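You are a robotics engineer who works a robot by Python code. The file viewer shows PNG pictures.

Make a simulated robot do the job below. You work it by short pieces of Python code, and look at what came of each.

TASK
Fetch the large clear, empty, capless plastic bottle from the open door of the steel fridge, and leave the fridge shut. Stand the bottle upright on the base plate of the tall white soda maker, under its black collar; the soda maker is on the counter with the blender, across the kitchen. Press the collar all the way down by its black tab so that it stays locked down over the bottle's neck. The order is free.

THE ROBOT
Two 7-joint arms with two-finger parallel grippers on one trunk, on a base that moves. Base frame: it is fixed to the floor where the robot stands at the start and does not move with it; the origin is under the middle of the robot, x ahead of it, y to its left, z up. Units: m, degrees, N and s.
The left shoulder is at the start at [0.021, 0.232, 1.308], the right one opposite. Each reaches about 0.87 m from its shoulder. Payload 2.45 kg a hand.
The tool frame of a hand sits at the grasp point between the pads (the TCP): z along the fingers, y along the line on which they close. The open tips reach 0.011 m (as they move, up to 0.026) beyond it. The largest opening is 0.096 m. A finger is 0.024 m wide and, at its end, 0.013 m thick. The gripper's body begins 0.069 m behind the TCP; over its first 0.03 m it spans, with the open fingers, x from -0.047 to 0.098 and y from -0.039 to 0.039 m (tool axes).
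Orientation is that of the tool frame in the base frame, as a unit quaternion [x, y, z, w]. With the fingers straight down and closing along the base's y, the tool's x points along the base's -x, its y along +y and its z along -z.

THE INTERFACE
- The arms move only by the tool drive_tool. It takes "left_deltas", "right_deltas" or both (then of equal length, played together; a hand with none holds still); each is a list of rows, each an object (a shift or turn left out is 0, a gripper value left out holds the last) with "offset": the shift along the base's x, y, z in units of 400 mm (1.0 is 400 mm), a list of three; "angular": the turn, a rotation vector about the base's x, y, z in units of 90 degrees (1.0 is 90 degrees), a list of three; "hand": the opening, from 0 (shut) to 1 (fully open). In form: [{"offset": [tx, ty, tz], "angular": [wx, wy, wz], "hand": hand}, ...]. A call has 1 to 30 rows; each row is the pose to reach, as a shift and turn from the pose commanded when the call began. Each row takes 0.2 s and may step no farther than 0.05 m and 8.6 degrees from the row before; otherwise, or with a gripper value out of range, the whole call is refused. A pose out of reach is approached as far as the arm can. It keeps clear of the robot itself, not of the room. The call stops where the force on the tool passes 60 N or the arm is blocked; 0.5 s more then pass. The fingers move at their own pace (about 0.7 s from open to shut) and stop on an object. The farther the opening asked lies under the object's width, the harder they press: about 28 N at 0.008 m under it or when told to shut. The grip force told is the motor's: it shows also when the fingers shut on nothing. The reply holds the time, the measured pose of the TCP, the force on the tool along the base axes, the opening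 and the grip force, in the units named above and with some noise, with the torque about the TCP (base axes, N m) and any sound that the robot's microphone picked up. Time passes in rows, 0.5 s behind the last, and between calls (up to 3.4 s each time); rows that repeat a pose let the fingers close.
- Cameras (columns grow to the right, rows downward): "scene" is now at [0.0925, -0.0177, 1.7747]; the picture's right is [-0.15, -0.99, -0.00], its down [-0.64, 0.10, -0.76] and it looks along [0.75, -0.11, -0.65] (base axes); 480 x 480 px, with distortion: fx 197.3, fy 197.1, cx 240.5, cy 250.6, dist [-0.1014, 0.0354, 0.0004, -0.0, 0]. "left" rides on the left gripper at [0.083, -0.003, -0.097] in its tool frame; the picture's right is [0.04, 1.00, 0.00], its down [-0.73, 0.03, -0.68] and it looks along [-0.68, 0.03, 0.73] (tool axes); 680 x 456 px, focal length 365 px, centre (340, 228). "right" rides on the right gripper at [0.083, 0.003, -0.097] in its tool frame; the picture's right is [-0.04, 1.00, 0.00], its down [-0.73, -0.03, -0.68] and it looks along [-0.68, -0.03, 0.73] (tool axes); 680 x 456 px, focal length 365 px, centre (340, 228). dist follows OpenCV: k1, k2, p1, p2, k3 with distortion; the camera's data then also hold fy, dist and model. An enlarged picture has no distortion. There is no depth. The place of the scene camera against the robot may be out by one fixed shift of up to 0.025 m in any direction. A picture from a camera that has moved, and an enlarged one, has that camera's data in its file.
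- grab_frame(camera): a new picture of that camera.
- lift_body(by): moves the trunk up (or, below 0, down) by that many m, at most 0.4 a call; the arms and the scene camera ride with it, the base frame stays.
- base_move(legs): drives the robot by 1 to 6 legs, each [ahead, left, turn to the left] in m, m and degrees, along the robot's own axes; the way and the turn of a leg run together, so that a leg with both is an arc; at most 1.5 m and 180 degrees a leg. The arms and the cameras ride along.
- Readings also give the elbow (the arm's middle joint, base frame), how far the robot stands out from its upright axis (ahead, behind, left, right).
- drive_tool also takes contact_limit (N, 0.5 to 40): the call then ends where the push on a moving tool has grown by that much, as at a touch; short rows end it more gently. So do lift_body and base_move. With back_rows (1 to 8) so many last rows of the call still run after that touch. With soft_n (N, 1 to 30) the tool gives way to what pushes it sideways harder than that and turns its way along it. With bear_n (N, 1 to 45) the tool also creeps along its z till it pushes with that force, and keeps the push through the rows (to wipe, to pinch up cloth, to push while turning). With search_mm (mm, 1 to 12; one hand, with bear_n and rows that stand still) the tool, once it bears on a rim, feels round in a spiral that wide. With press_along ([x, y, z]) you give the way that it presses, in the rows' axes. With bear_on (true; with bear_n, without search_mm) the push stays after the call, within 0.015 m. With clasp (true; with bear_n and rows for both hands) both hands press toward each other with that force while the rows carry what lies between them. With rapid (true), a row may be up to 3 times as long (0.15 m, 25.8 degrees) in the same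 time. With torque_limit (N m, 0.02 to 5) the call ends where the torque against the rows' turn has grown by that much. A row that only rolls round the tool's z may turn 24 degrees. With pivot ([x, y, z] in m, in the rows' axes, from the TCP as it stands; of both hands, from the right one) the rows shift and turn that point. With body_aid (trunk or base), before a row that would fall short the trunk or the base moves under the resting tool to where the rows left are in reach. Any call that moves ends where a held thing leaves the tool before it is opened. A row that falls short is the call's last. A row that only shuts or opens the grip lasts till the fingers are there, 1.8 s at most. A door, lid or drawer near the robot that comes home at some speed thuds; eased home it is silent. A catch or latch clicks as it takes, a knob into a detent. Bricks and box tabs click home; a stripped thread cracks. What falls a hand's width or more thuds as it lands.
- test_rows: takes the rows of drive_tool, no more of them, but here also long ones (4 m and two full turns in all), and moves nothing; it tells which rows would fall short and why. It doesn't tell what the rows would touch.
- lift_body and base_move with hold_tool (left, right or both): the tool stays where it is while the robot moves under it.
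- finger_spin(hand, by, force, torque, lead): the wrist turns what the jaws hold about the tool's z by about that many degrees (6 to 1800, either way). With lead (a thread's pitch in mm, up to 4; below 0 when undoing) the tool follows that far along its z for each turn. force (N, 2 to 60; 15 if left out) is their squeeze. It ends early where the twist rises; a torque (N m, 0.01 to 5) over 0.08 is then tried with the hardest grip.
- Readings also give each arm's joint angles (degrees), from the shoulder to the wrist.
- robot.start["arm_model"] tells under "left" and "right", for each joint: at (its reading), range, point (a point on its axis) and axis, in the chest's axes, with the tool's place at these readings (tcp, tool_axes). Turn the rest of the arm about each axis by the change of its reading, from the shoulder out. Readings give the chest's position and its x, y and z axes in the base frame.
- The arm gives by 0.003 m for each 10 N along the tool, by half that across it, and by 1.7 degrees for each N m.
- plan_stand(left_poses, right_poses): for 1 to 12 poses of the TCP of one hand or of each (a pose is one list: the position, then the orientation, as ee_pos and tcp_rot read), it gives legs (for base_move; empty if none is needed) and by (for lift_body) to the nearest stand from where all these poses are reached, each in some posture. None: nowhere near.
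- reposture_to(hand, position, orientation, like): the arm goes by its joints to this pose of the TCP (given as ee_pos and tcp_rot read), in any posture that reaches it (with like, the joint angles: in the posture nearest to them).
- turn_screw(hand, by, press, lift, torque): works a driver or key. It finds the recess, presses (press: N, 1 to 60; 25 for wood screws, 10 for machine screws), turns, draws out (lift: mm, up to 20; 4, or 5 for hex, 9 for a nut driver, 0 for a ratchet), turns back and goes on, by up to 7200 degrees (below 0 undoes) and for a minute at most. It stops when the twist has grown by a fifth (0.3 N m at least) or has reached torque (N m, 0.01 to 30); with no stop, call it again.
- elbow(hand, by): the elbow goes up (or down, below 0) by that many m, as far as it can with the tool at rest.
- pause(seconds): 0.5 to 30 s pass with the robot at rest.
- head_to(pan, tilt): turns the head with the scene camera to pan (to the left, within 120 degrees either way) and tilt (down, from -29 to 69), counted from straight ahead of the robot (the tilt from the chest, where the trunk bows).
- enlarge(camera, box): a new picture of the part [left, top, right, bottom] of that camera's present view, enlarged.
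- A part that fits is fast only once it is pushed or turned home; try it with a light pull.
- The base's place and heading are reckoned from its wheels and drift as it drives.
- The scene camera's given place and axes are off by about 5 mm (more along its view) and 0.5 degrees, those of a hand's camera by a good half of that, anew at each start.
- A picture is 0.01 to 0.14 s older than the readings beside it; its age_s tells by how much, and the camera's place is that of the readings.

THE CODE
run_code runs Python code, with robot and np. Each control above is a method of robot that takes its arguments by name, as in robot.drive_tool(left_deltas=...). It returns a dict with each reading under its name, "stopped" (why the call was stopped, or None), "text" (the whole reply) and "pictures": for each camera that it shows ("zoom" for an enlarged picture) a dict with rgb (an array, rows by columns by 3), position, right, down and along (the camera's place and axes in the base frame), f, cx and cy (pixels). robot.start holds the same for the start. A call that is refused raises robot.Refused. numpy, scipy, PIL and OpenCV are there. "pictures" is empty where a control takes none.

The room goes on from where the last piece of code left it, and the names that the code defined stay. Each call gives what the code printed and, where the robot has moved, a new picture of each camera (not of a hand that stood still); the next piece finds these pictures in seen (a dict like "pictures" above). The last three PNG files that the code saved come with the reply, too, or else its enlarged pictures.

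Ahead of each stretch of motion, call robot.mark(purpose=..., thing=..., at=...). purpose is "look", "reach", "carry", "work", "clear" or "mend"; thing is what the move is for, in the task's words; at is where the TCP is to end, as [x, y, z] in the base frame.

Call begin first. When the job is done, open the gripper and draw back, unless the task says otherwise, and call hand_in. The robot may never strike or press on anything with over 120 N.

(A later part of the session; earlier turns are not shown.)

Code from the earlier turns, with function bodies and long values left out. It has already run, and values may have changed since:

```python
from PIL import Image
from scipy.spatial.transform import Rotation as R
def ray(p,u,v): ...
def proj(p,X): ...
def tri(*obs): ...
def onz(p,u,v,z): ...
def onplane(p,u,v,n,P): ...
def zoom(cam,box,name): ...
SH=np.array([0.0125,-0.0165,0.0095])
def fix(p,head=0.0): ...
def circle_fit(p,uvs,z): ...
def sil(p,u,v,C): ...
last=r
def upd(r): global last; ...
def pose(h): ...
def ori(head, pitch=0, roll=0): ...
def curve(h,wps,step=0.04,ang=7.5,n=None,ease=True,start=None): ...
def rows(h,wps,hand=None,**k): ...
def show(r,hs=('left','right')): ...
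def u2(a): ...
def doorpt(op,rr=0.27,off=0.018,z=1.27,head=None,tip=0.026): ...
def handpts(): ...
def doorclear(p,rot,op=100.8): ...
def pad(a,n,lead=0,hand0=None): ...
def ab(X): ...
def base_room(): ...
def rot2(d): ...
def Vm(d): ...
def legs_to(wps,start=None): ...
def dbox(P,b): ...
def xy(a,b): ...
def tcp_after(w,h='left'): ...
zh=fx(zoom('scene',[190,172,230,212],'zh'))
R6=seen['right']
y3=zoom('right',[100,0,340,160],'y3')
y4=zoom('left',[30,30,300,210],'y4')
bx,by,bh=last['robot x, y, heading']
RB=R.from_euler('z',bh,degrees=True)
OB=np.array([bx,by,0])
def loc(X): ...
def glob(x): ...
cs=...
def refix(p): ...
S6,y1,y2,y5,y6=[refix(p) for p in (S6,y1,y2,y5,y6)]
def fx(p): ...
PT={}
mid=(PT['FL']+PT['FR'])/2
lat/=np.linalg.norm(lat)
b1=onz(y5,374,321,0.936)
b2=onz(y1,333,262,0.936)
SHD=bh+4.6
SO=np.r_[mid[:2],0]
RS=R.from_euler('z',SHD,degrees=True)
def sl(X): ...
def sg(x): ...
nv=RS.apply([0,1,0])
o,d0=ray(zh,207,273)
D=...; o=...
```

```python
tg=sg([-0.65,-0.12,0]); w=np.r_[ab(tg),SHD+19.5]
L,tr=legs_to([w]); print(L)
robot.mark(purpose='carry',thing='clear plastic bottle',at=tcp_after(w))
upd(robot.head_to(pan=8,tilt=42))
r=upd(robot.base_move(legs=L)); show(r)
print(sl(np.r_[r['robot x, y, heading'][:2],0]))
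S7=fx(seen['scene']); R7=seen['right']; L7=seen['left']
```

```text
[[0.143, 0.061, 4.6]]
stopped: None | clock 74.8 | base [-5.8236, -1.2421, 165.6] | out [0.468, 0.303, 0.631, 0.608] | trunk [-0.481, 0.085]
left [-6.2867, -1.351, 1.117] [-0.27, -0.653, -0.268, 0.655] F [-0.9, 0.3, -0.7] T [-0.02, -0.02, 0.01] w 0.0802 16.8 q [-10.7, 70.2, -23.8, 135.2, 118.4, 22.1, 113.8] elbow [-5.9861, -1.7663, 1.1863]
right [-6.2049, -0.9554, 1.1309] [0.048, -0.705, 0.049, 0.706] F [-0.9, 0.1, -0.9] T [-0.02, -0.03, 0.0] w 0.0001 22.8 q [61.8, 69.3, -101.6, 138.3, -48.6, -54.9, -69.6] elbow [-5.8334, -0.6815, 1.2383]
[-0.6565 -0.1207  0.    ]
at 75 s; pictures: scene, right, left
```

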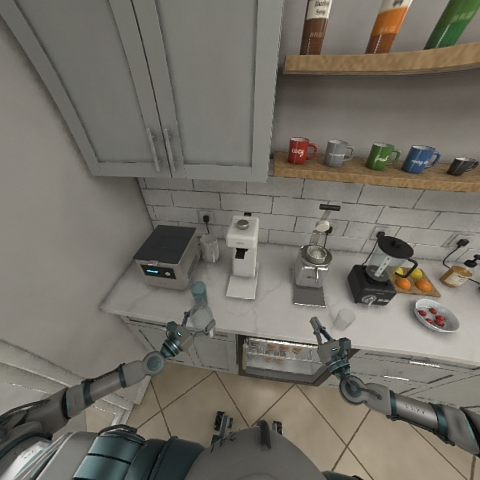

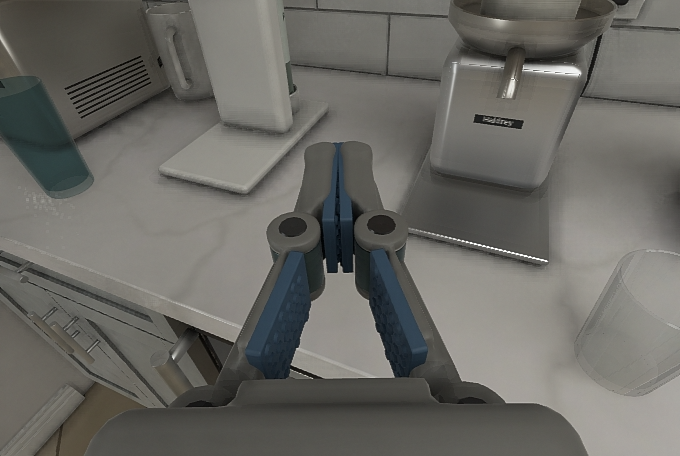

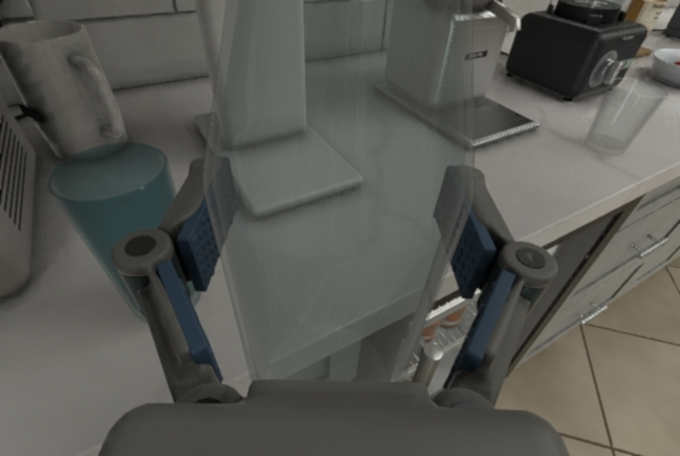

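```python
w1=fx(zoom('scene',[215,255,265,305],'w1'))
w2=zoom('right',[140,80,350,220],'w2')
w3=zoom('left',[180,90,390,230],'w3')
```

```text
at 75 s; pictures: w1.png, w2.png, w3.png
```

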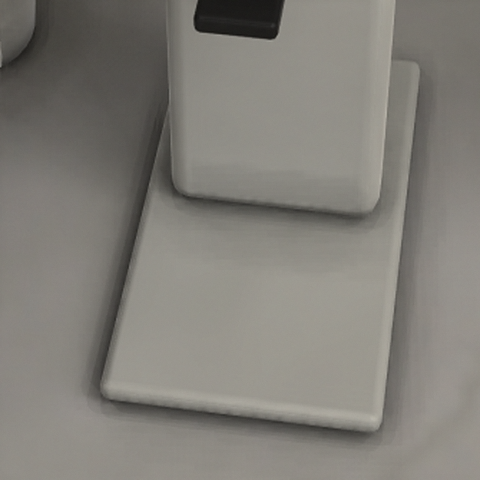

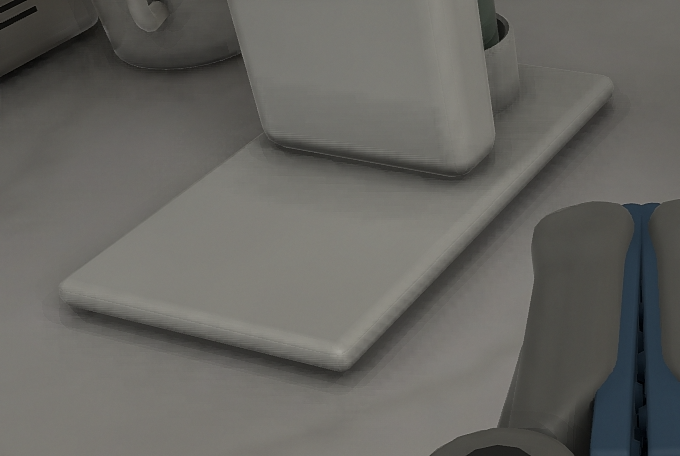

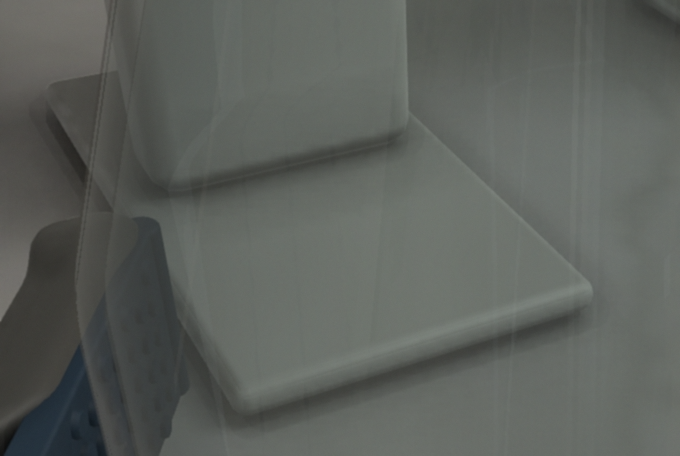

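```python
w4=fx(zoom('scene',[217,212,269,264],'w4'))
w5=fx(zoom('scene',[170,290,230,350],'w5'))
w6=zoom('left',[190,250,490,450],'w6')
```

```text
at 75 s; pictures: w4.png, w5.png, w6.png
```

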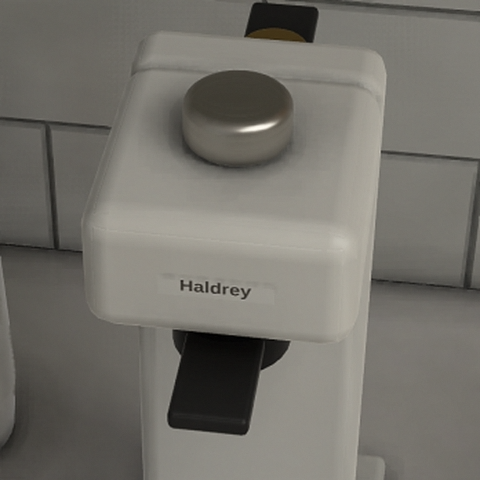

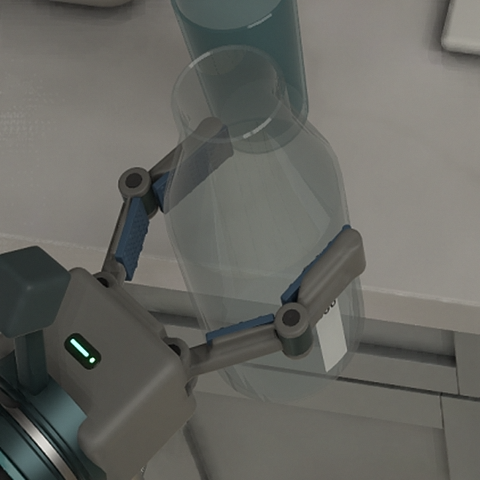

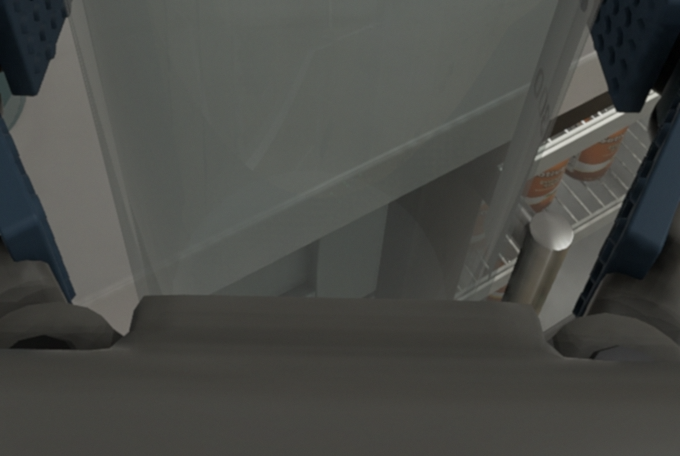

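```python
cs2=dict(FL=((105,388),(64,288),(246,398)),FR=((376,418),(342,355),(588,288)),CL=((186,196),(275,146),(172,191)),CR=((364,214),(458,177),(404,133)))
P2={}
for k,(a,b,c) in cs2.items():
    X,e=tri((w1,*a),(w2,*b),(w3,*c)); P2[k]=X; print(k,sl(X),e,sl(tri((w2,*b),(w3,*c))[0]))
BR=tri((w1,416,66),(w2,608,82)); print('BR',sl(BR[0]),BR[1],'BL',sl(onz(w3,52,87,0.936)))
old=(SO.copy(),SHD)
d=P2['FL']-P2['FR']; h1=np.degrees(np.arctan2(-d[0],d[1])); d=BR[0]-P2['FR']; h2=np.degrees(np.arctan2(d[1],d[0])); d=(P2['CL']+P2['CR']-P2['FL']-P2['FR']); h3=np.degrees(np.arctan2(d[1],d[0])); print(h1,h2,h3,SHD)
SHD=(h1+2*h2)/3; SO=np.r_[((P2['FL']+P2['FR'])/2)[:2],0]; RS=R.from_euler('z',SHD,degrees=True); nv=RS.apply([0,1,0]); nu=RS.apply([1,0,0])
print({k:sl(v) for k,v in P2.items()},'cam',sl(S7['position']))
for k,uv in dict(tabtop=(208,415),tabbot=(208,431),logo=(216,289),button=(238,99),collar=(231,340)).items():
    print(k,sl(onplane(w4,*uv,nv,SO)), sl(onplane(w4,*uv,nv,SO+0.002*nv)))
pl,rl=pose('left')
for z in (0.104,0.108,0.112): print('mouth in tool',rl.inv().apply(onz(w5,229,93,pl[2]+z)-pl).round(4))
print('L',sl(pl),'R',sl(pose('right')[0]),'left axes',rl.as_matrix().round(3))
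```

```text
FL [-0.0048  0.07    0.9359] [0.0032, 0.0026, 0.0036] [-0.0054  0.072   0.9356]
FR [-0.0019 -0.0739  0.9341] [0.0057, 0.0036, 0.0038] [-0.0029 -0.0702  0.9339]
CL [0.1289 0.0509 0.9419] [0.0058, 0.0033, 0.0041] [0.1277 0.0541 0.9416]
CR [ 0.1283 -0.0554  0.9438] [0.005, 0.0032, 0.0031] [ 0.126  -0.0529  0.9437]
BR [ 0.2521 -0.0779  0.9443] [0.0039, 0.0039] BL [0.252  0.0733 0.936 ]
166.3401890202619 164.29000547986132 165.04760765091743 165.2
{'FL': array([-0.0017,  0.072 ,  0.9359]), 'FR': array([ 0.0017, -0.072 ,  0.9341]), 'CL': array([0.1321, 0.0533, 0.9419]), 'CR': array([ 0.1318, -0.053 ,  0.9438])} cam [-0.7065 -0.1726  1.8203]
tabtop [ 0.0195 -0.      1.2039] [0.0323 0.002  1.1914]
tabbot [ 1.9300e-02 -1.0000e-04  1.1937e+00] [0.0321 0.002  1.181 ]
logo [ 0.0445 -0.      1.2595] [0.0579 0.002  1.2482]
button [0.1129 0.     1.3171] [0.1276 0.002  1.307 ]
collar [ 0.0954 -0.      1.184 ] [0.1097 0.002  1.1711]
mouth in tool [0.104  0.0007 0.0002]
mouth in tool [ 0.108   0.0032 -0.0013]
mouth in tool [ 0.112   0.0056 -0.0028]
L [-0.2336  0.1039  1.117 ] R [-0.2101 -0.2994  1.1309] left axes [[ 0.004  0.704 -0.711]
 [ 0.002  0.711  0.704]
 [ 1.    -0.004  0.002]]
at 75 s; pictures: none, as the robot has not moved
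```

```python
SO=SO+0.002*nv
wL=[(sg([-0.17,0.03,1.10]),ori(SHD-12)),(sg([-0.06,0,1.084]),ori(SHD-2))]
wR=[(sg([-0.11,-0.15,1.24]),ori(SHD+38,3))]
a=rows('left',wL,step=0.028,ang=5); b=rows('right',wR,n=len(a))
t=robot.test_rows(left_deltas=a,right_deltas=b)['text']; print(len(a),t)
if t.startswith('every'):
    robot.mark(purpose='carry',thing='clear plastic bottle',at=sg([0.066,0,1.07]).tolist())
    r=upd(robot.drive_tool(left_deltas=a,right_deltas=b)); show(r)
```

```text
10 every row is in reach
stopped: None | clock 77.2 | base [-5.8235, -1.2417, 165.6] | out [0.614, 0.303, 0.441, 0.526] | trunk [-0.481, 0.085]
left [-6.427, -1.2061, 1.0836] [-0.105, -0.697, -0.105, 0.701] F [-0.6, -0.5, -0.6] T [-0.02, 0.02, -0.05] w 0.0802 16.5 q [25.7, 26.4, -48.1, 107.2, 137.7, 50.6, 73.2] elbow [-6.088, -1.5479, 1.0386]
right [-6.3407, -1.0744, 1.2395] [-0.145, 0.71, -0.139, -0.675] F [0.1, 0.5, -0.1] T [-0.01, -0.03, 0.01] w 0.0001 22.7 q [85.7, 45.9, -96.4, 123.3, -11.1, -40.4, -83.6] elbow [-5.9789, -0.7294, 1.2923]
>> left joints allow a turn about the tool's z of: [300.0, -170.0]
>> right joints allow a turn about the tool's z of: [310.0, -140.0]
at 77 s; pictures: scene, right, left
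```

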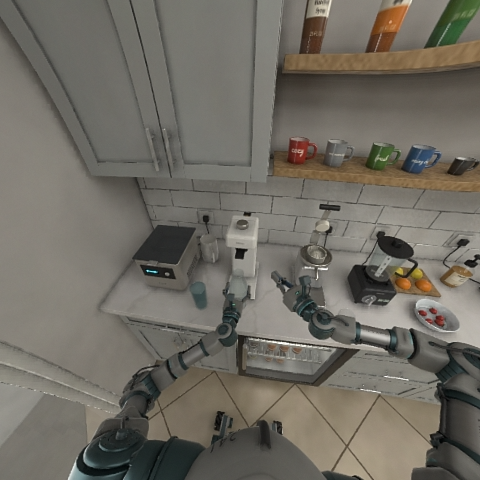

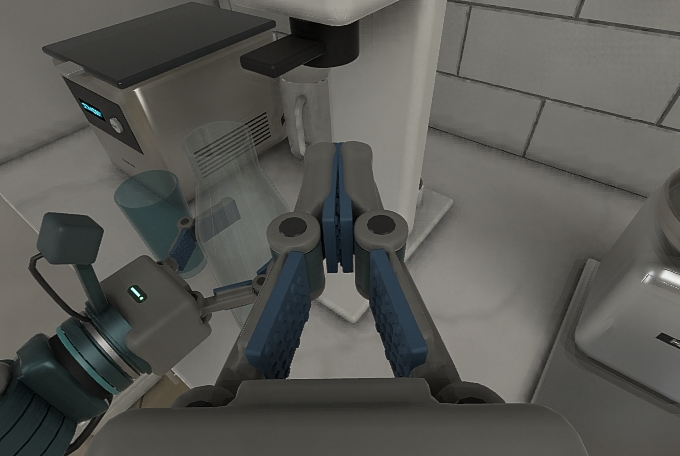

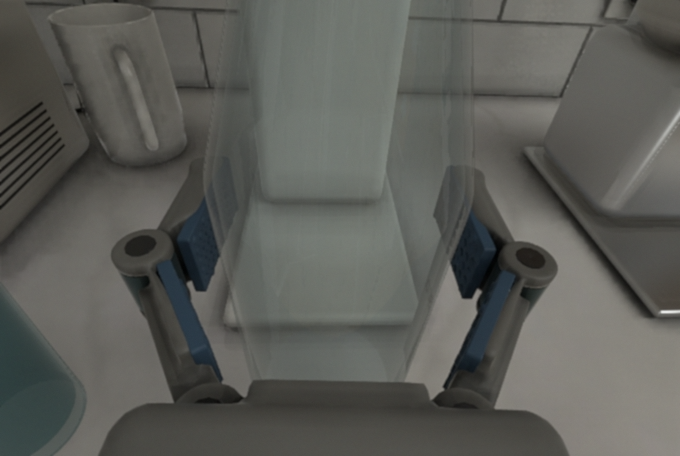

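```python
R8=seen['right'];L8=seen['left'];S8=fx(seen['scene'])
x1=zoom('right',[225,0,375,100],'x1')
x2=zoom('right',[150,100,300,200],'x2')
x3=fx(zoom('scene',[212,235,272,295],'x3'))
```

```text
at 77 s; pictures: x1.png, x2.png, x3.png
```

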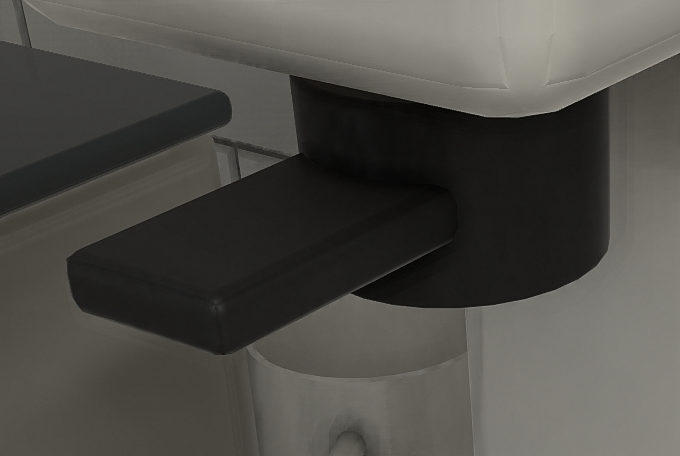

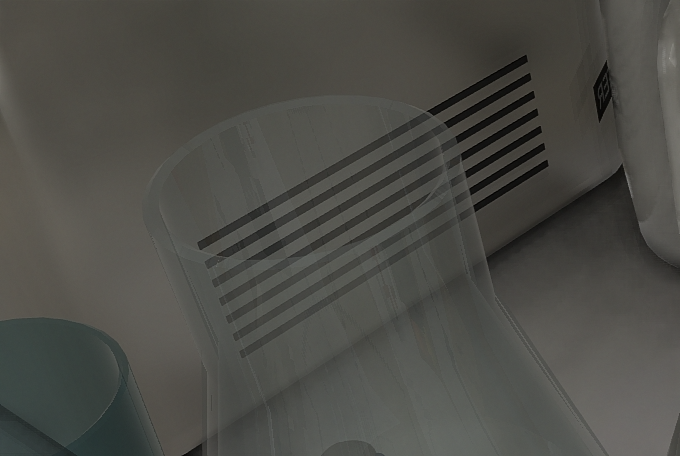

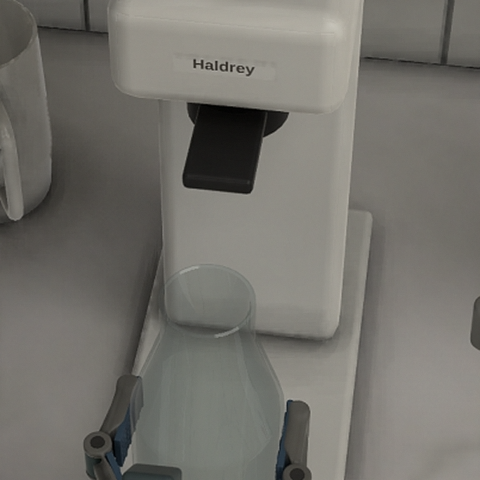

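```python
x4=zoom('left',[190,160,460,340],'x4')
x5=zoom('left',[190,0,460,180],'x5')
```

```text
at 77 s; pictures: x4.png, x5.png
```

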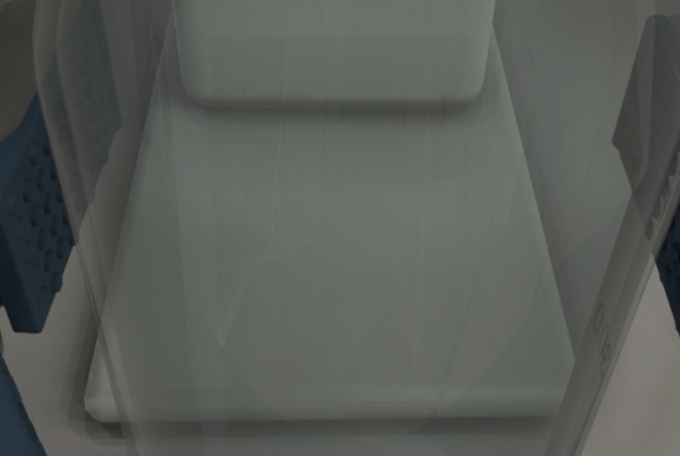

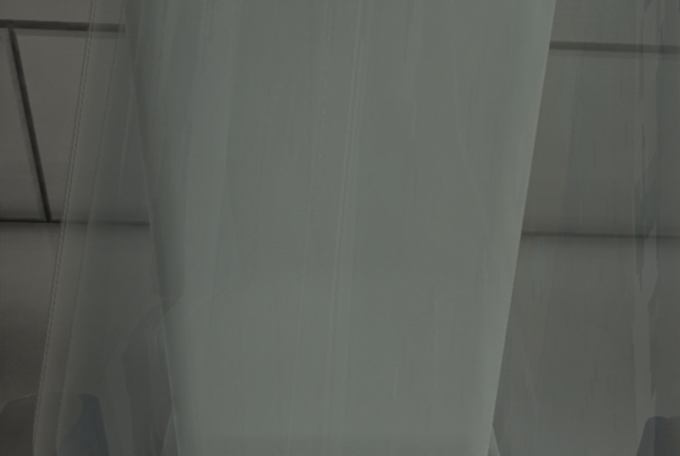

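```python
from scipy.optimize import least_squares
pl,rl=pose('left'); print('TCP',sl(pl))
for a,b in [((125,0),(555,0)),((148,210),(526,210)),((176,440),(491,440))]:
    A=sl(onplane(x5,*a,nu,sg([0.137,0,0])));B=sl(onplane(x5,*b,nu,sg([0.137,0,0]))); print('col',A,B,(A[1]+B[1])/2)
for a,b in [((160,50),(501,50)),((108,280),(556,280))]:
    A=sl(onz(x4,*a,0.934));B=sl(onz(x4,*b,0.934)); print('plate',A,B,(A[1]+B[1])/2)
M,e=tri((x2,300,180),(x3,210,300)); print('mouth',sl(M),e)
print('mouth on v plane of tcp',sl(onplane(x2,300,180,nv,pl)), 'scene at that z', sl(onz(x3,210,300,onplane(x2,300,180,nv,pl)[2])))
Ms=onplane(x2,300,180,nv,pl); o,d=ray(x3,210,300); corr=(Ms-o)-d*((Ms-o)@d); print('scene corr',RS.inv().apply(corr).round(4))
x3c=dict(x3); x3c['position']=x3['position']+corr
for nm,a,b in [('tabR',(217,303),(251,181)),('tabL',(70,260),(185,176))]:
    X,e=tri((x1,*a),(x3c,*b)); print(nm,sl(X),e)
def hd(p,u,v): o,d=ray(p,u,v); return np.arctan2(*RS.inv().apply(d)[1::-1])
o=sl(x1['position']); ha=(hd(x1,292,85)+hd(x1,300,150))/2; hb=(hd(x1,609,100)+hd(x1,609,235))/2; hm=(ha+hb)/2
os_=sl(x3c['position']); hs=(hd(x3c,187,108)+hd(x3c,289,115))/2
t=np.linalg.solve(np.array([[np.cos(hm),-np.cos(hs)],[np.sin(hm),-np.sin(hs)]]),os_[:2]-o[:2]); Cc=o[:2]+t[0]*np.array([np.cos(hm),np.sin(hm)]); print('collar axis',Cc,'r',t[0]*np.sin(abs(ha-hb)/2),'heading',np.degrees(hm))
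for v in (-0.002,0,0.002):
    D=(v-o[1])/np.sin(hm); print(v,o[0]+D*np.cos(hm),D*np.sin(abs(ha-hb)/2))
for z in (1.2,1.205,1.21,1.215):
    c,rad=circle_fit(x1,[(355,296),(395,304),(440,307),(490,304),(530,297),(562,286),(590,270),(607,251)],z); print(z,sl(np.r_[c,z]),rad)
print('head corner',sl(onplane(x1,520,116,nv,sg([0,-0.047,0]))))
```

```text
TCP [-0.0606 -0.0016  1.0836]
col [0.137  0.0603 1.1113] [ 0.137  -0.0577  1.1151] 0.001299999999999999
col [0.137  0.0613 1.0543] [ 0.137  -0.0584  1.0573] 0.00145
col [0.137  0.062  0.9677] [ 0.137  -0.0579  0.9694] 0.0020499999999999997
plate [0.1776 0.0774 0.934 ] [ 0.1803 -0.0724  0.934 ] 0.0024999999999999953
plate [0.0463 0.0766 0.934 ] [ 0.0457 -0.0725  0.934 ] 0.002050000000000003
mouth [-0.0666 -0.0113  1.1998] [0.0016, 0.0016]
mouth on v plane of tcp [-0.0623 -0.0016  1.1925] scene at that z [-0.0581 -0.0101  1.1925]
scene corr [-0.003   0.0087 -0.0014]
tabR [-0.0111 -0.0149  1.228 ] [0.0004, 0.0004]
tabL [-0.0112  0.0192  1.2272] [0.0, 0.0]
collar axis [0.06577364 0.00271245] r 0.027893499486627844 heading 41.00338623160438
-0.002 0.06035323154059177 0.02727757126797612
0 0.0626536937498931 0.02753897588003148
0.002 0.06495415595919438 0.02780038049208683
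1.2 [0.0824 0.0175 1.2   ] 0.0299
1.205 [0.0721 0.0086 1.205 ] 0.0288
1.21 [ 6.18e-02 -4.00e-04  1.21e+00] 0.0275
1.215 [ 0.0515 -0.0094  1.215 ] 0.0264
head corner [ 0.0232 -0.047   1.2493]
at 77 s; pictures: none, as the robot has not moved
```

```python
robot.mark(purpose='carry',thing='clear plastic bottle',at=sg([0.0665,0.002,1.07]).tolist())
r=upd(robot.drive_tool(left_deltas=rows('left',[(sg([0.0665,0.002,1.082]),ori(SHD-2))],step=0.022))); show(r,['left']); print(sl(pose('left')[0]))
x6=zoom('right',[250,20,430,140],'x6')
x7=fx(zoom('scene',[217,237,267,287],'x7'))
```

```text
stopped: None | clock 79.2 | base [-5.8235, -1.2417, 165.6] | out [0.74, 0.303, 0.393, 0.526] | trunk [-0.481, 0.085]
left [-6.5504, -1.1767, 1.0817] [0.105, 0.7, 0.106, -0.698] F [0.7, 0.5, -0.9] T [-0.04, 0.0, 0.0] w 0.0802 17.3 q [39.4, 17.2, -45.9, 78.8, 138.0, 36.3, 77.9] elbow [-6.1425, -1.4812, 1.0692]
>> left joints allow a turn about the tool's z of: [310.0, -170.0]
[0.0662 0.002  1.0817]
at 79 s; pictures: scene, left, x6.png, x7.png
```

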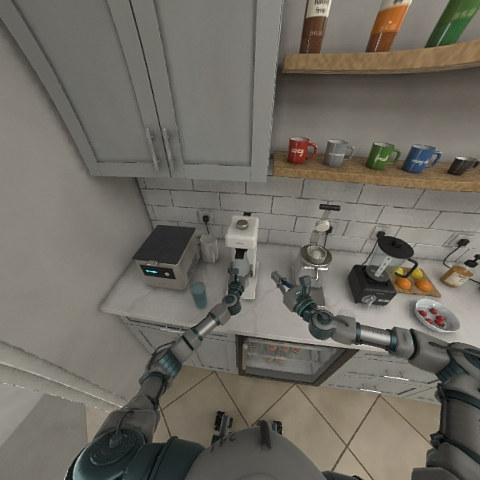

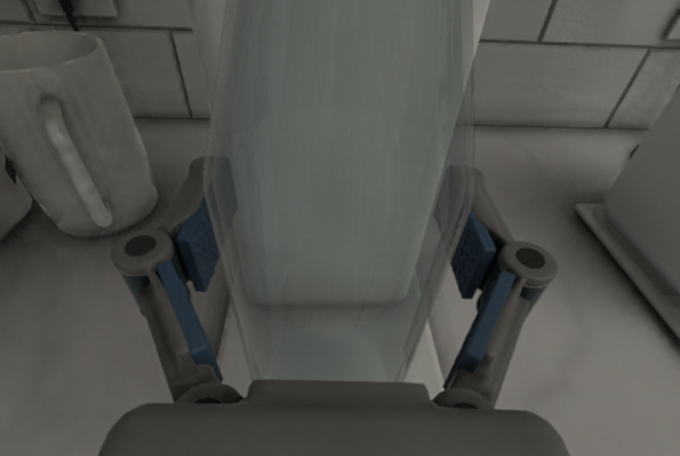

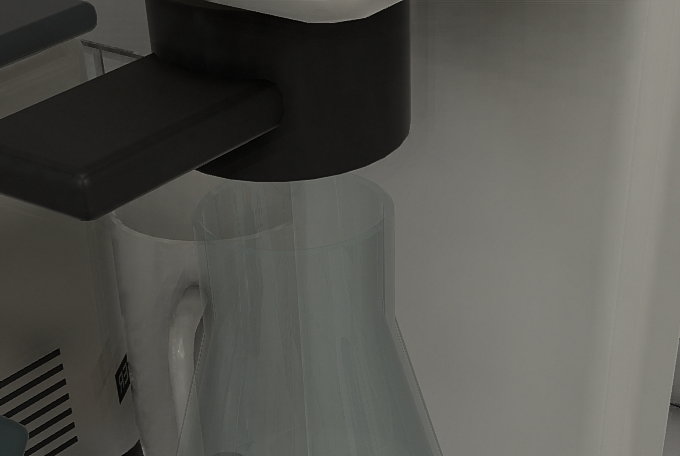

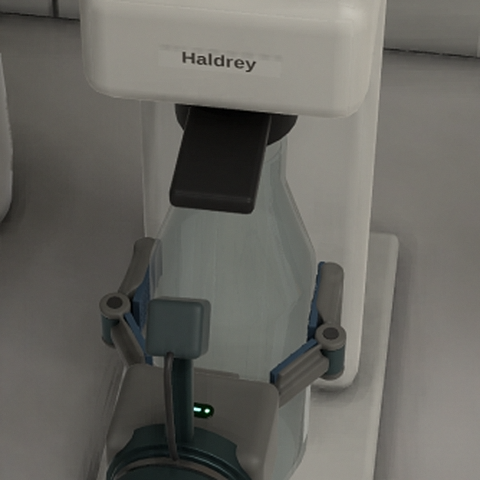

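```python
ca,cb=(hd(x6,146,5)+hd(x6,153,53))/2,(hd(x6,411,10)+hd(x6,410,120))/2
na,nb=(hd(x6,194,230)+hd(x6,204,310))/2,(hd(x6,395,215)+hd(x6,394,315))/2
dR=((na+nb)/2-(ca+cb)/2)*0.283; print('right view: neck left of collar by',dR,'neck r',abs(na-nb)/2*0.283,'collar r',abs(ca-cb)/2*0.283)
Ds=np.linalg.norm(sl(x7['position'])[:2]-[0.065,0.002])
cr=hd(x7,297,118); cl=hd(x7,175,108); nr=(hd(x7,288,145)+hd(x7,285,170))/2; br=(hd(x7,316,255)+hd(x7,309,430))/2
cm=(cr+cl)/2; print('scene: collar r',(cl-cr)/2*Ds,'neck right edge',(nr-cm)*Ds,'body right edge',(br-cm)*Ds,'hand camera mid',(hd(x7,180,300)-cm)*Ds)
```

```text
right view: neck left of collar by -5.662618867357871e-05 neck r 0.020663382629575813 collar r 0.024374211039430056
scene: collar r 0.02807858112500195 neck right edge -0.023756124691633355 body right edge -0.039881629658636855 hand camera mid 0.028012055663991918
at 79 s; pictures: none, as the robot has not moved
```

```python
robot.mark(purpose='carry',thing='clear plastic bottle',at=sg([0.0665,0.002,1.07]).tolist())
rw=[{'offset':[0,0,-d/0.4]} for d in np.r_[0.003,np.arange(0.0055,0.027,0.0022)]]
r=upd(robot.drive_tool(left_deltas=rw,contact_limit=3)); show(r,['left']); print(sl(pose('left')[0]))
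x6=zoom('right',[250,20,430,140],'x6')
```

```text
stopped: stopped in row 9 (left hand): the force on the tool changed by as much as was asked; the commanded pose now lies on the row's line, as far along as the tool got | clock 81.5 | base [-5.8234, -1.2417, 165.6] | out [0.74, 0.303, 0.391, 0.526] | trunk [-0.481, 0.085]
left [-6.5517, -1.1774, 1.0649] [0.104, 0.7, 0.106, -0.699] F [-0.3, 0.4, -1.0] T [0.06, 0.01, 0.02] w 0.0802 16.3 q [38.8, 16.7, -46.3, 76.4, 134.2, 35.1, 81.9] elbow [-6.1387, -1.4774, 1.0695]
>> left joints allow a turn about the tool's z of: [310.0, -170.0]
>> stopped in row 9 (left hand): the force on the tool changed by as much as was asked; the commanded pose now lies on the row's line, as far along as the tool got
[0.0673 0.003  1.0649]
at 81 s; pictures: scene, left, x6.png
```

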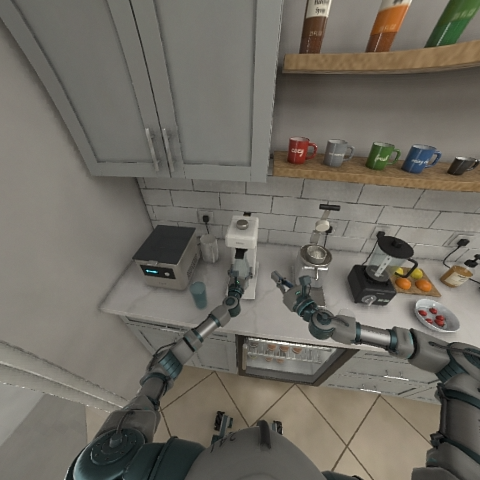

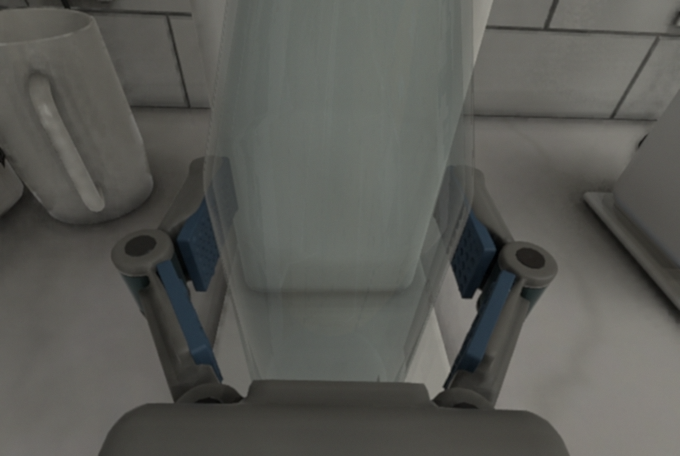

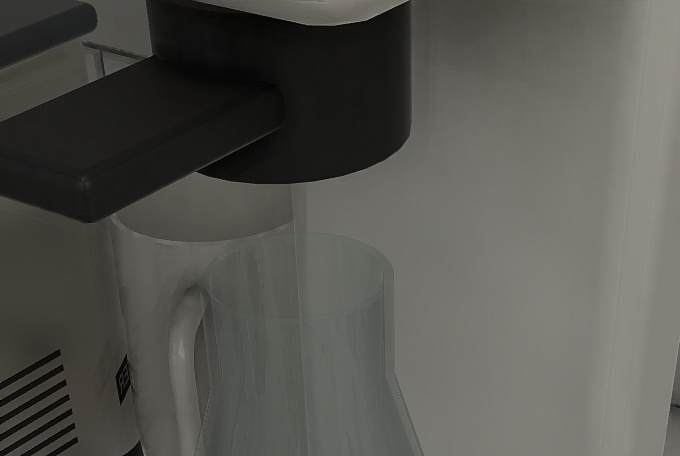

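```python
pl,rl=pose('left'); TR=ori(SHD+20,20)
def tcp_for_tip(u,v,z): return sg([u,v,z])-TR.apply([-0.012,0,0.026])
back=rl.apply([0,0,-1]); back[2]=0
a=[{'offset':[0,0,0],'hand':1.0}]*2+rows('left',[(pl+0.085*back,None),(sg([-0.19,0.04,1.085]),ori(SHD-15))],hand=1.0,step=0.03)
b=rows('right',[(tcp_for_tip(-0.05,-0.03,1.25),TR),(tcp_for_tip(-0.009,0.002,1.24),TR)],step=0.025,ang=5)
n=max(len(a),len(b)+4); A=pad(a,n); B=pad(b,n,n-len(b))
t=robot.test_rows(left_deltas=A,right_deltas=B)['text']; print(n,t)
print(robot.test_rows(right_deltas=rows('right',[(tcp_for_tip(-0.009,0.002,1.24),TR),(tcp_for_tip(0,0.002,1.15),TR)]))['text'])
if t.startswith('every'):
    robot.mark(purpose='clear',thing='clear plastic bottle',at=sg([-0.19,0.04,1.085]).tolist())
    r=upd(robot.drive_tool(left_deltas=A,right_deltas=B)); show(r)
    x8=fx(zoom('scene',[212,230,282,300],'x8'))
    x9=zoom('right',[220,40,460,200],'x9')
```

```text
14 every row is in reach
every row is in reach
stopped: None | clock 85.6 | base [-5.8235, -1.2417, 165.6] | out [0.653, 0.303, 0.554, 0.318] | trunk [-0.481, 0.085]
left [-6.313, -1.2792, 1.0876] [0.185, 0.684, 0.183, -0.682] F [-0.6, -0.4, 0.3] T [0.02, 0.0, 0.01] w 0.0961 0.2 q [9.0, 48.3, -45.3, 131.0, 136.5, 43.5, 79.8] elbow [-6.0211, -1.6777, 1.0765]
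right [-6.4557, -1.1949, 1.2628] [-0.04, 0.818, -0.026, -0.573] F [0.6, -0.1, 0.4] T [-0.01, -0.02, 0.02] w 0.0001 22.8 q [98.3, 9.9, -96.5, 92.4, 27.3, -61.8, -94.8] elbow [-6.11, -0.8967, 1.3614]
>> left joints allow a turn about the tool's z of: [300.0, -140.0]
>> right joints allow a turn about the tool's z of: [220.0, -130.0]
at 86 s; pictures: scene, right, left, x8.png, x9.png
```

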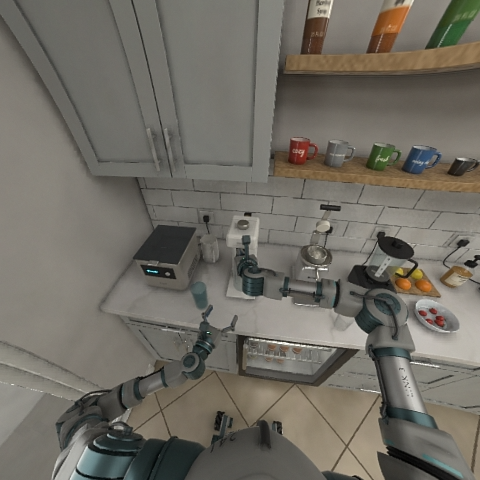

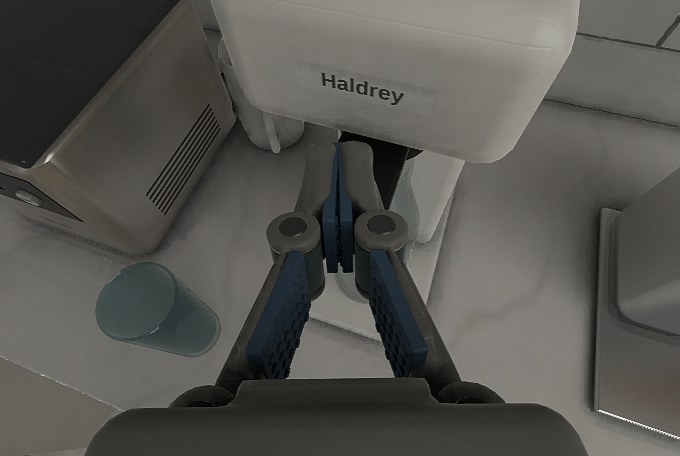

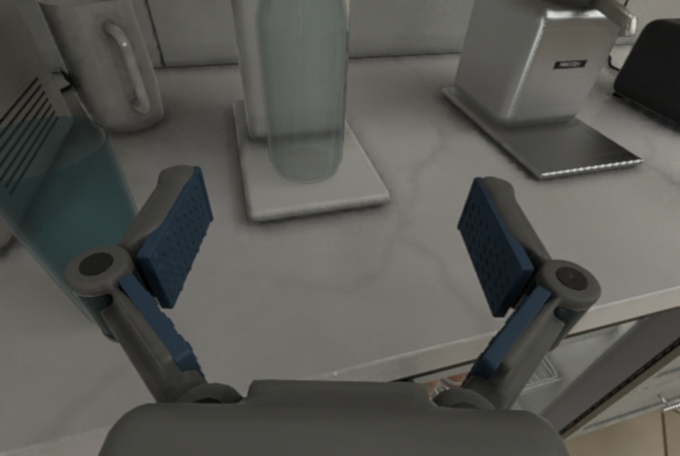

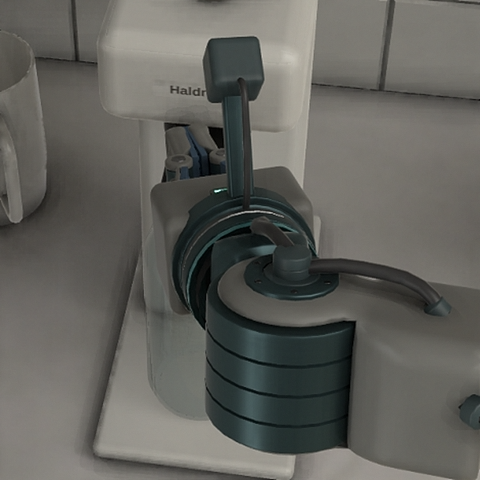

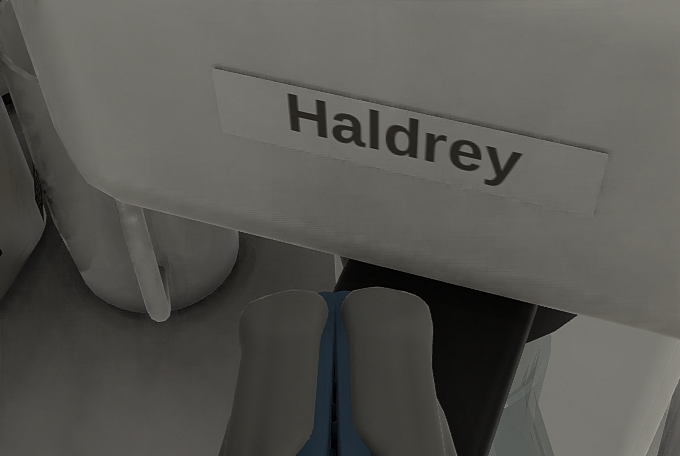

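```python
pr,rr_=pose('right'); R9=seen['right']; L9=seen['left']
print('tip low edge',sl(pr+rr_.apply([-0.012,0,0.026])),'top edge',sl(pr+rr_.apply([0.012,0,0.026])))
print('tab edges',[sl(onz(x9,*uv,1.227)) for uv in [(346,259),(337,285),(537,305),(490,455)]])
print('logo',sl(onplane(x9,404,141,nv,sg([0,0.002,0]))), sl(tri((x9,404,141),(x3c,223,67))[0]))
xa=zoom('left',[220,0,420,230],'xa')
print('bottle base',[ (sl(np.r_[circle_fit(L9,[(273,165),(286,178),(305,183),(325,180),(340,167)],z)[0],z])) for z in (0.938,0.945)])
```

```text
tip low edge [-0.0109  0.002   1.2426] top edge [-0.0032  0.005   1.2652]
tab edges [array([0.0351, 0.019 , 1.227 ]), array([0.0289, 0.0185, 1.227 ]), array([ 0.0354, -0.0168,  1.227 ]), array([ 0.0028, -0.0174,  1.227 ])]
logo [0.0137 0.0019 1.277 ] [0.0138 0.0025 1.2793]
bottle base [array([0.072 , 0.0011, 0.938 ]), array([0.0613, 0.0031, 0.945 ])]
at 86 s; pictures: xa.png
```

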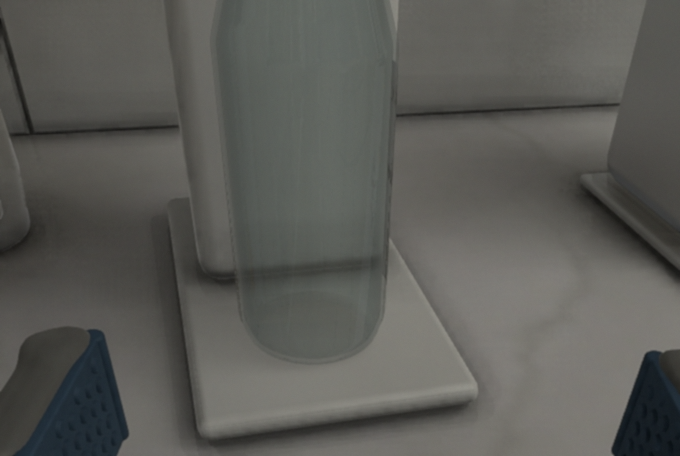

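```python
pr,rr_=pose('right')
tips=[(-0.007,1.238),(-0.002,1.233),(0.0005,1.228)]+[(0.001,z) for z in np.arange(1.223,1.15,-0.004)]
rw=[{'offset':((tcp_for_tip(u,0.001,z)-pr)/0.4).tolist()} for u,z in tips]
robot.mark(purpose='work',thing="collar's black tab",at=tcp_for_tip(0.001,0.001,1.175).tolist())
r=upd(robot.drive_tool(right_deltas=rw,contact_limit=25)); show(r,['right'])
pr,rr_=pose('right'); print('tip low edge',sl(pr+rr_.apply([-0.012,0,0.026])))
xb=zoom('right',[220,60,460,220],'xb')
xc=fx(zoom('scene',[212,230,282,300],'xc'))
xd=zoom('left',[220,0,420,230],'xd')
```

```text
stopped: stopped in row 17 (right hand): the force on the tool changed by as much as was asked; the commanded pose now lies on the row's line, as far along as the tool got | clock 89.6 | base [-5.8233, -1.2418, 165.6] | out [0.667, 0.303, 0.554, 0.318] | trunk [-0.482, 0.085]
right [-6.4686, -1.192, 1.2118] [-0.039, 0.808, -0.026, -0.588] F [-0.2, -0.7, 4.9] T [0.01, 0.12, 0.0] w 0.0001 22.4 q [92.3, 9.1, -98.8, 89.4, 17.9, -59.0, -90.9] elbow [-6.1118, -0.9009, 1.3228]
>> right joints allow a turn about the tool's z of: [210.0, -130.0]
>> stopped in row 17 (right hand): the force on the tool changed by as much as was asked; the commanded pose now lies on the row's line, as far along as the tool got
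tip low edge [0.003  0.0028 1.1924]
at 90 s; pictures: scene, right, xb.png, xc.png, xd.png
```

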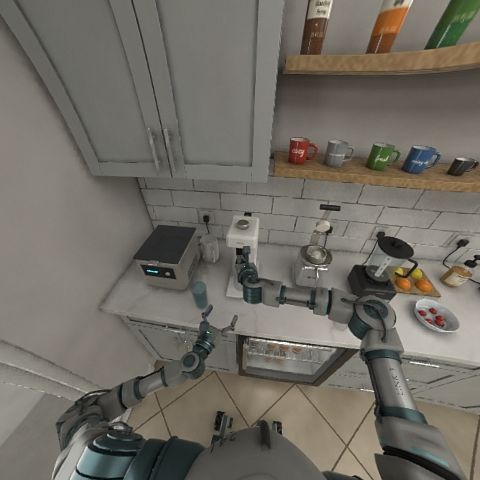

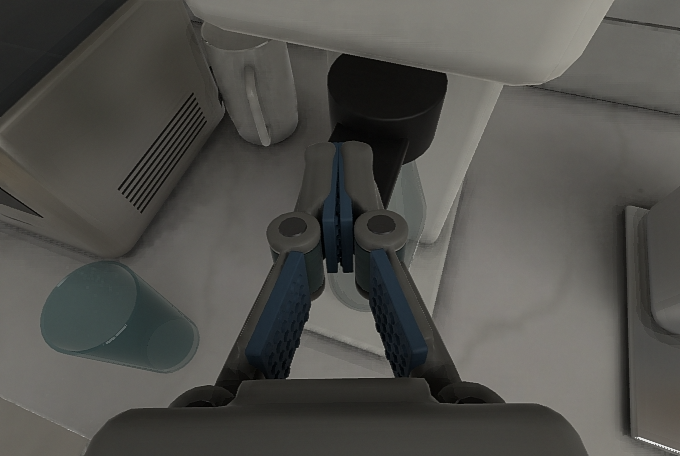

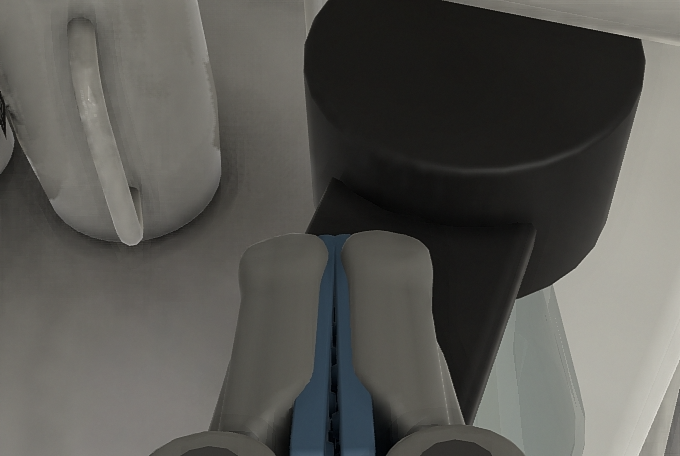

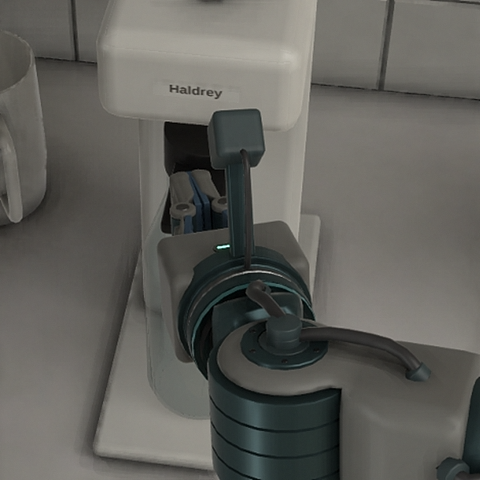

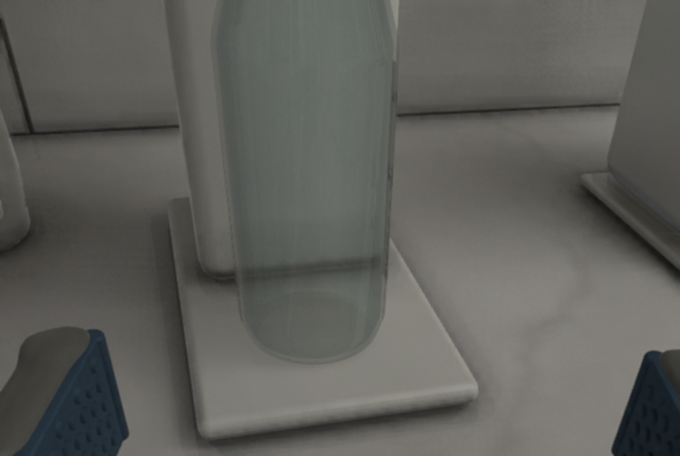

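```python
print(r['text'])
for z in (1.18,1.185,1.19,1.195): print(z,[sl(onz(xb,*uv,z))[:2] for uv in [(332,180),(536,226),(466,425)]])
for z in (1.205,1.21,1.215,1.22):
    c,rad=circle_fit(xb,[(306,50),(318,100),(360,140),(420,162),(490,170),(560,156),(615,122),(643,70)],z); print('top',z,sl(np.r_[c,z]),rad)
for z in (1.165,1.17,1.175,1.18): print('bottom rim',z,[round(float(np.linalg.norm(sl(onz(xb,*uv,z))[:2]-[0.065,0.002])),4) for uv in [(520,297),(553,285),(578,266),(595,245)]])
xe=zoom('right',[370,120,470,230],'xe')
im=np.clip((xe['rgb']/255.)**0.6*300,0,255).astype(np.uint8); Image.fromarray(im).save('xe.png')
```

```text
clock: 89.6
left_ee_pos: [-6.3129, -1.2794, 1.0876]
left_tcp_rot: [0.185, 0.684, 0.183, -0.682]
left_wrist_force: [-0.5, 0.5, 0.3]
left_torque: [0.04, 0.03, 0.03]
left_gripper_width: 0.0961
left_grasp_force: 0.1
left_joint angles: [9.1, 48.3, -45.3, 130.9, 136.6, 43.3, 79.9]
left_elbow: [-6.0191, -1.6774, 1.0762]
right_ee_pos: [-6.4686, -1.192, 1.2118]
right_tcp_rot: [-0.039, 0.808, -0.026, -0.588]
right_wrist_force: [-0.2, -0.7, 4.9]
right_torque: [0.01, 0.12, 0.0]
right_gripper_width: 0.0001
right_grasp_force: 22.4
right_joint angles: [92.3, 9.1, -98.8, 89.4, 17.9, -59.0, -90.9]
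right_elbow: [-6.1118, -0.9009, 1.3228]
right joints allow a turn about the tool's z of: [210.0, -130.0]
trunk travel left (down, up): [-0.482, 0.085]
robot x, y, heading: [-5.8233, -1.2418, 165.6]
stands out: [0.667, 0.303, 0.554, 0.318]
chest position: [-5.8281, -1.2409, 1.3141]
chest axes: [[-0.968, 0.2509, -0.0058], [-0.2509, -0.968, -0.0015], [-0.006, 0.0, 1.0]]
head pan, tilt: [8.0, 41.9]
stopped in row 17 (right hand): the force on the tool changed by as much as was asked; the commanded pose now lies on the row's line, as far along as the tool got
1.18 [array([0.0543, 0.024 ]), array([ 0.0548, -0.0147]), array([ 0.0105, -0.0146])]
1.185 [array([0.0497, 0.022 ]), array([ 0.05  , -0.0152]), array([ 0.0073, -0.0151])]
1.19 [array([0.045 , 0.0202]), array([ 0.0453, -0.0158]), array([ 0.0043, -0.0157])]
1.195 [array([0.0403, 0.0182]), array([ 0.0406, -0.0163]), array([ 0.0011, -0.0162])]
top 1.205 [0.0661 0.0022 1.205 ] 0.0278
top 1.21 [5.99e-02 9.00e-04 1.21e+00] 0.0267
top 1.215 [ 5.370e-02 -6.000e-04  1.215e+00] 0.0254
top 1.22 [ 0.0475 -0.0019  1.22  ] 0.0242
bottom rim 1.165 [0.022, 0.0239, 0.0255, 0.0272]
bottom rim 1.17 [0.0251, 0.0262, 0.0267, 0.0273]
bottom rim 1.175 [0.0286, 0.0289, 0.0285, 0.0283]
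bottom rim 1.18 [0.0323, 0.032, 0.031, 0.0299]
at 90 s; pictures: xe.png
```

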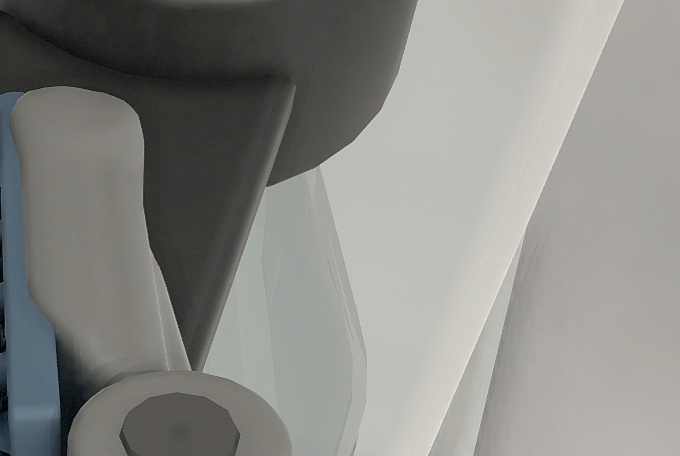

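```python
def collar_top():
    return zoom('right',[220,30,460,190],'xb')
robot.mark(purpose='work',thing="collar's black tab",at=(pr-[0,0,0.01]).tolist())
rw=[{'offset':[0,0,-d/0.4]} for d in (0.0025,0.005,0.005,0.005)]
r=upd(robot.drive_tool(right_deltas=rw,contact_limit=30)); show(r,['right'])
pr,rr_=pose('right'); print('tip low edge',sl(pr+rr_.apply([-0.012,0,0.026])), r['chest position'])
xb2=zoom('right',[220,60,460,220],'xb')
```

```text
stopped: None | clock 90.6 | base [-5.8235, -1.2417, 165.6] | out [0.666, 0.303, 0.554, 0.318] | trunk [-0.482, 0.085]
right [-6.4683, -1.192, 1.2113] [-0.038, 0.804, -0.027, -0.593] F [-0.5, 0.6, 12.9] T [-0.02, 0.25, 0.01] w 0.0001 21.7 q [91.9, 9.1, -98.8, 89.4, 16.6, -59.1, -90.3] elbow [-6.1156, -0.9018, 1.3203]
>> right joints allow a turn about the tool's z of: [210.0, -130.0]
tip low edge [0.003  0.0028 1.1922] [-5.8271, -1.2411, 1.3143]
at 91 s; pictures: scene, left, xb.png
```

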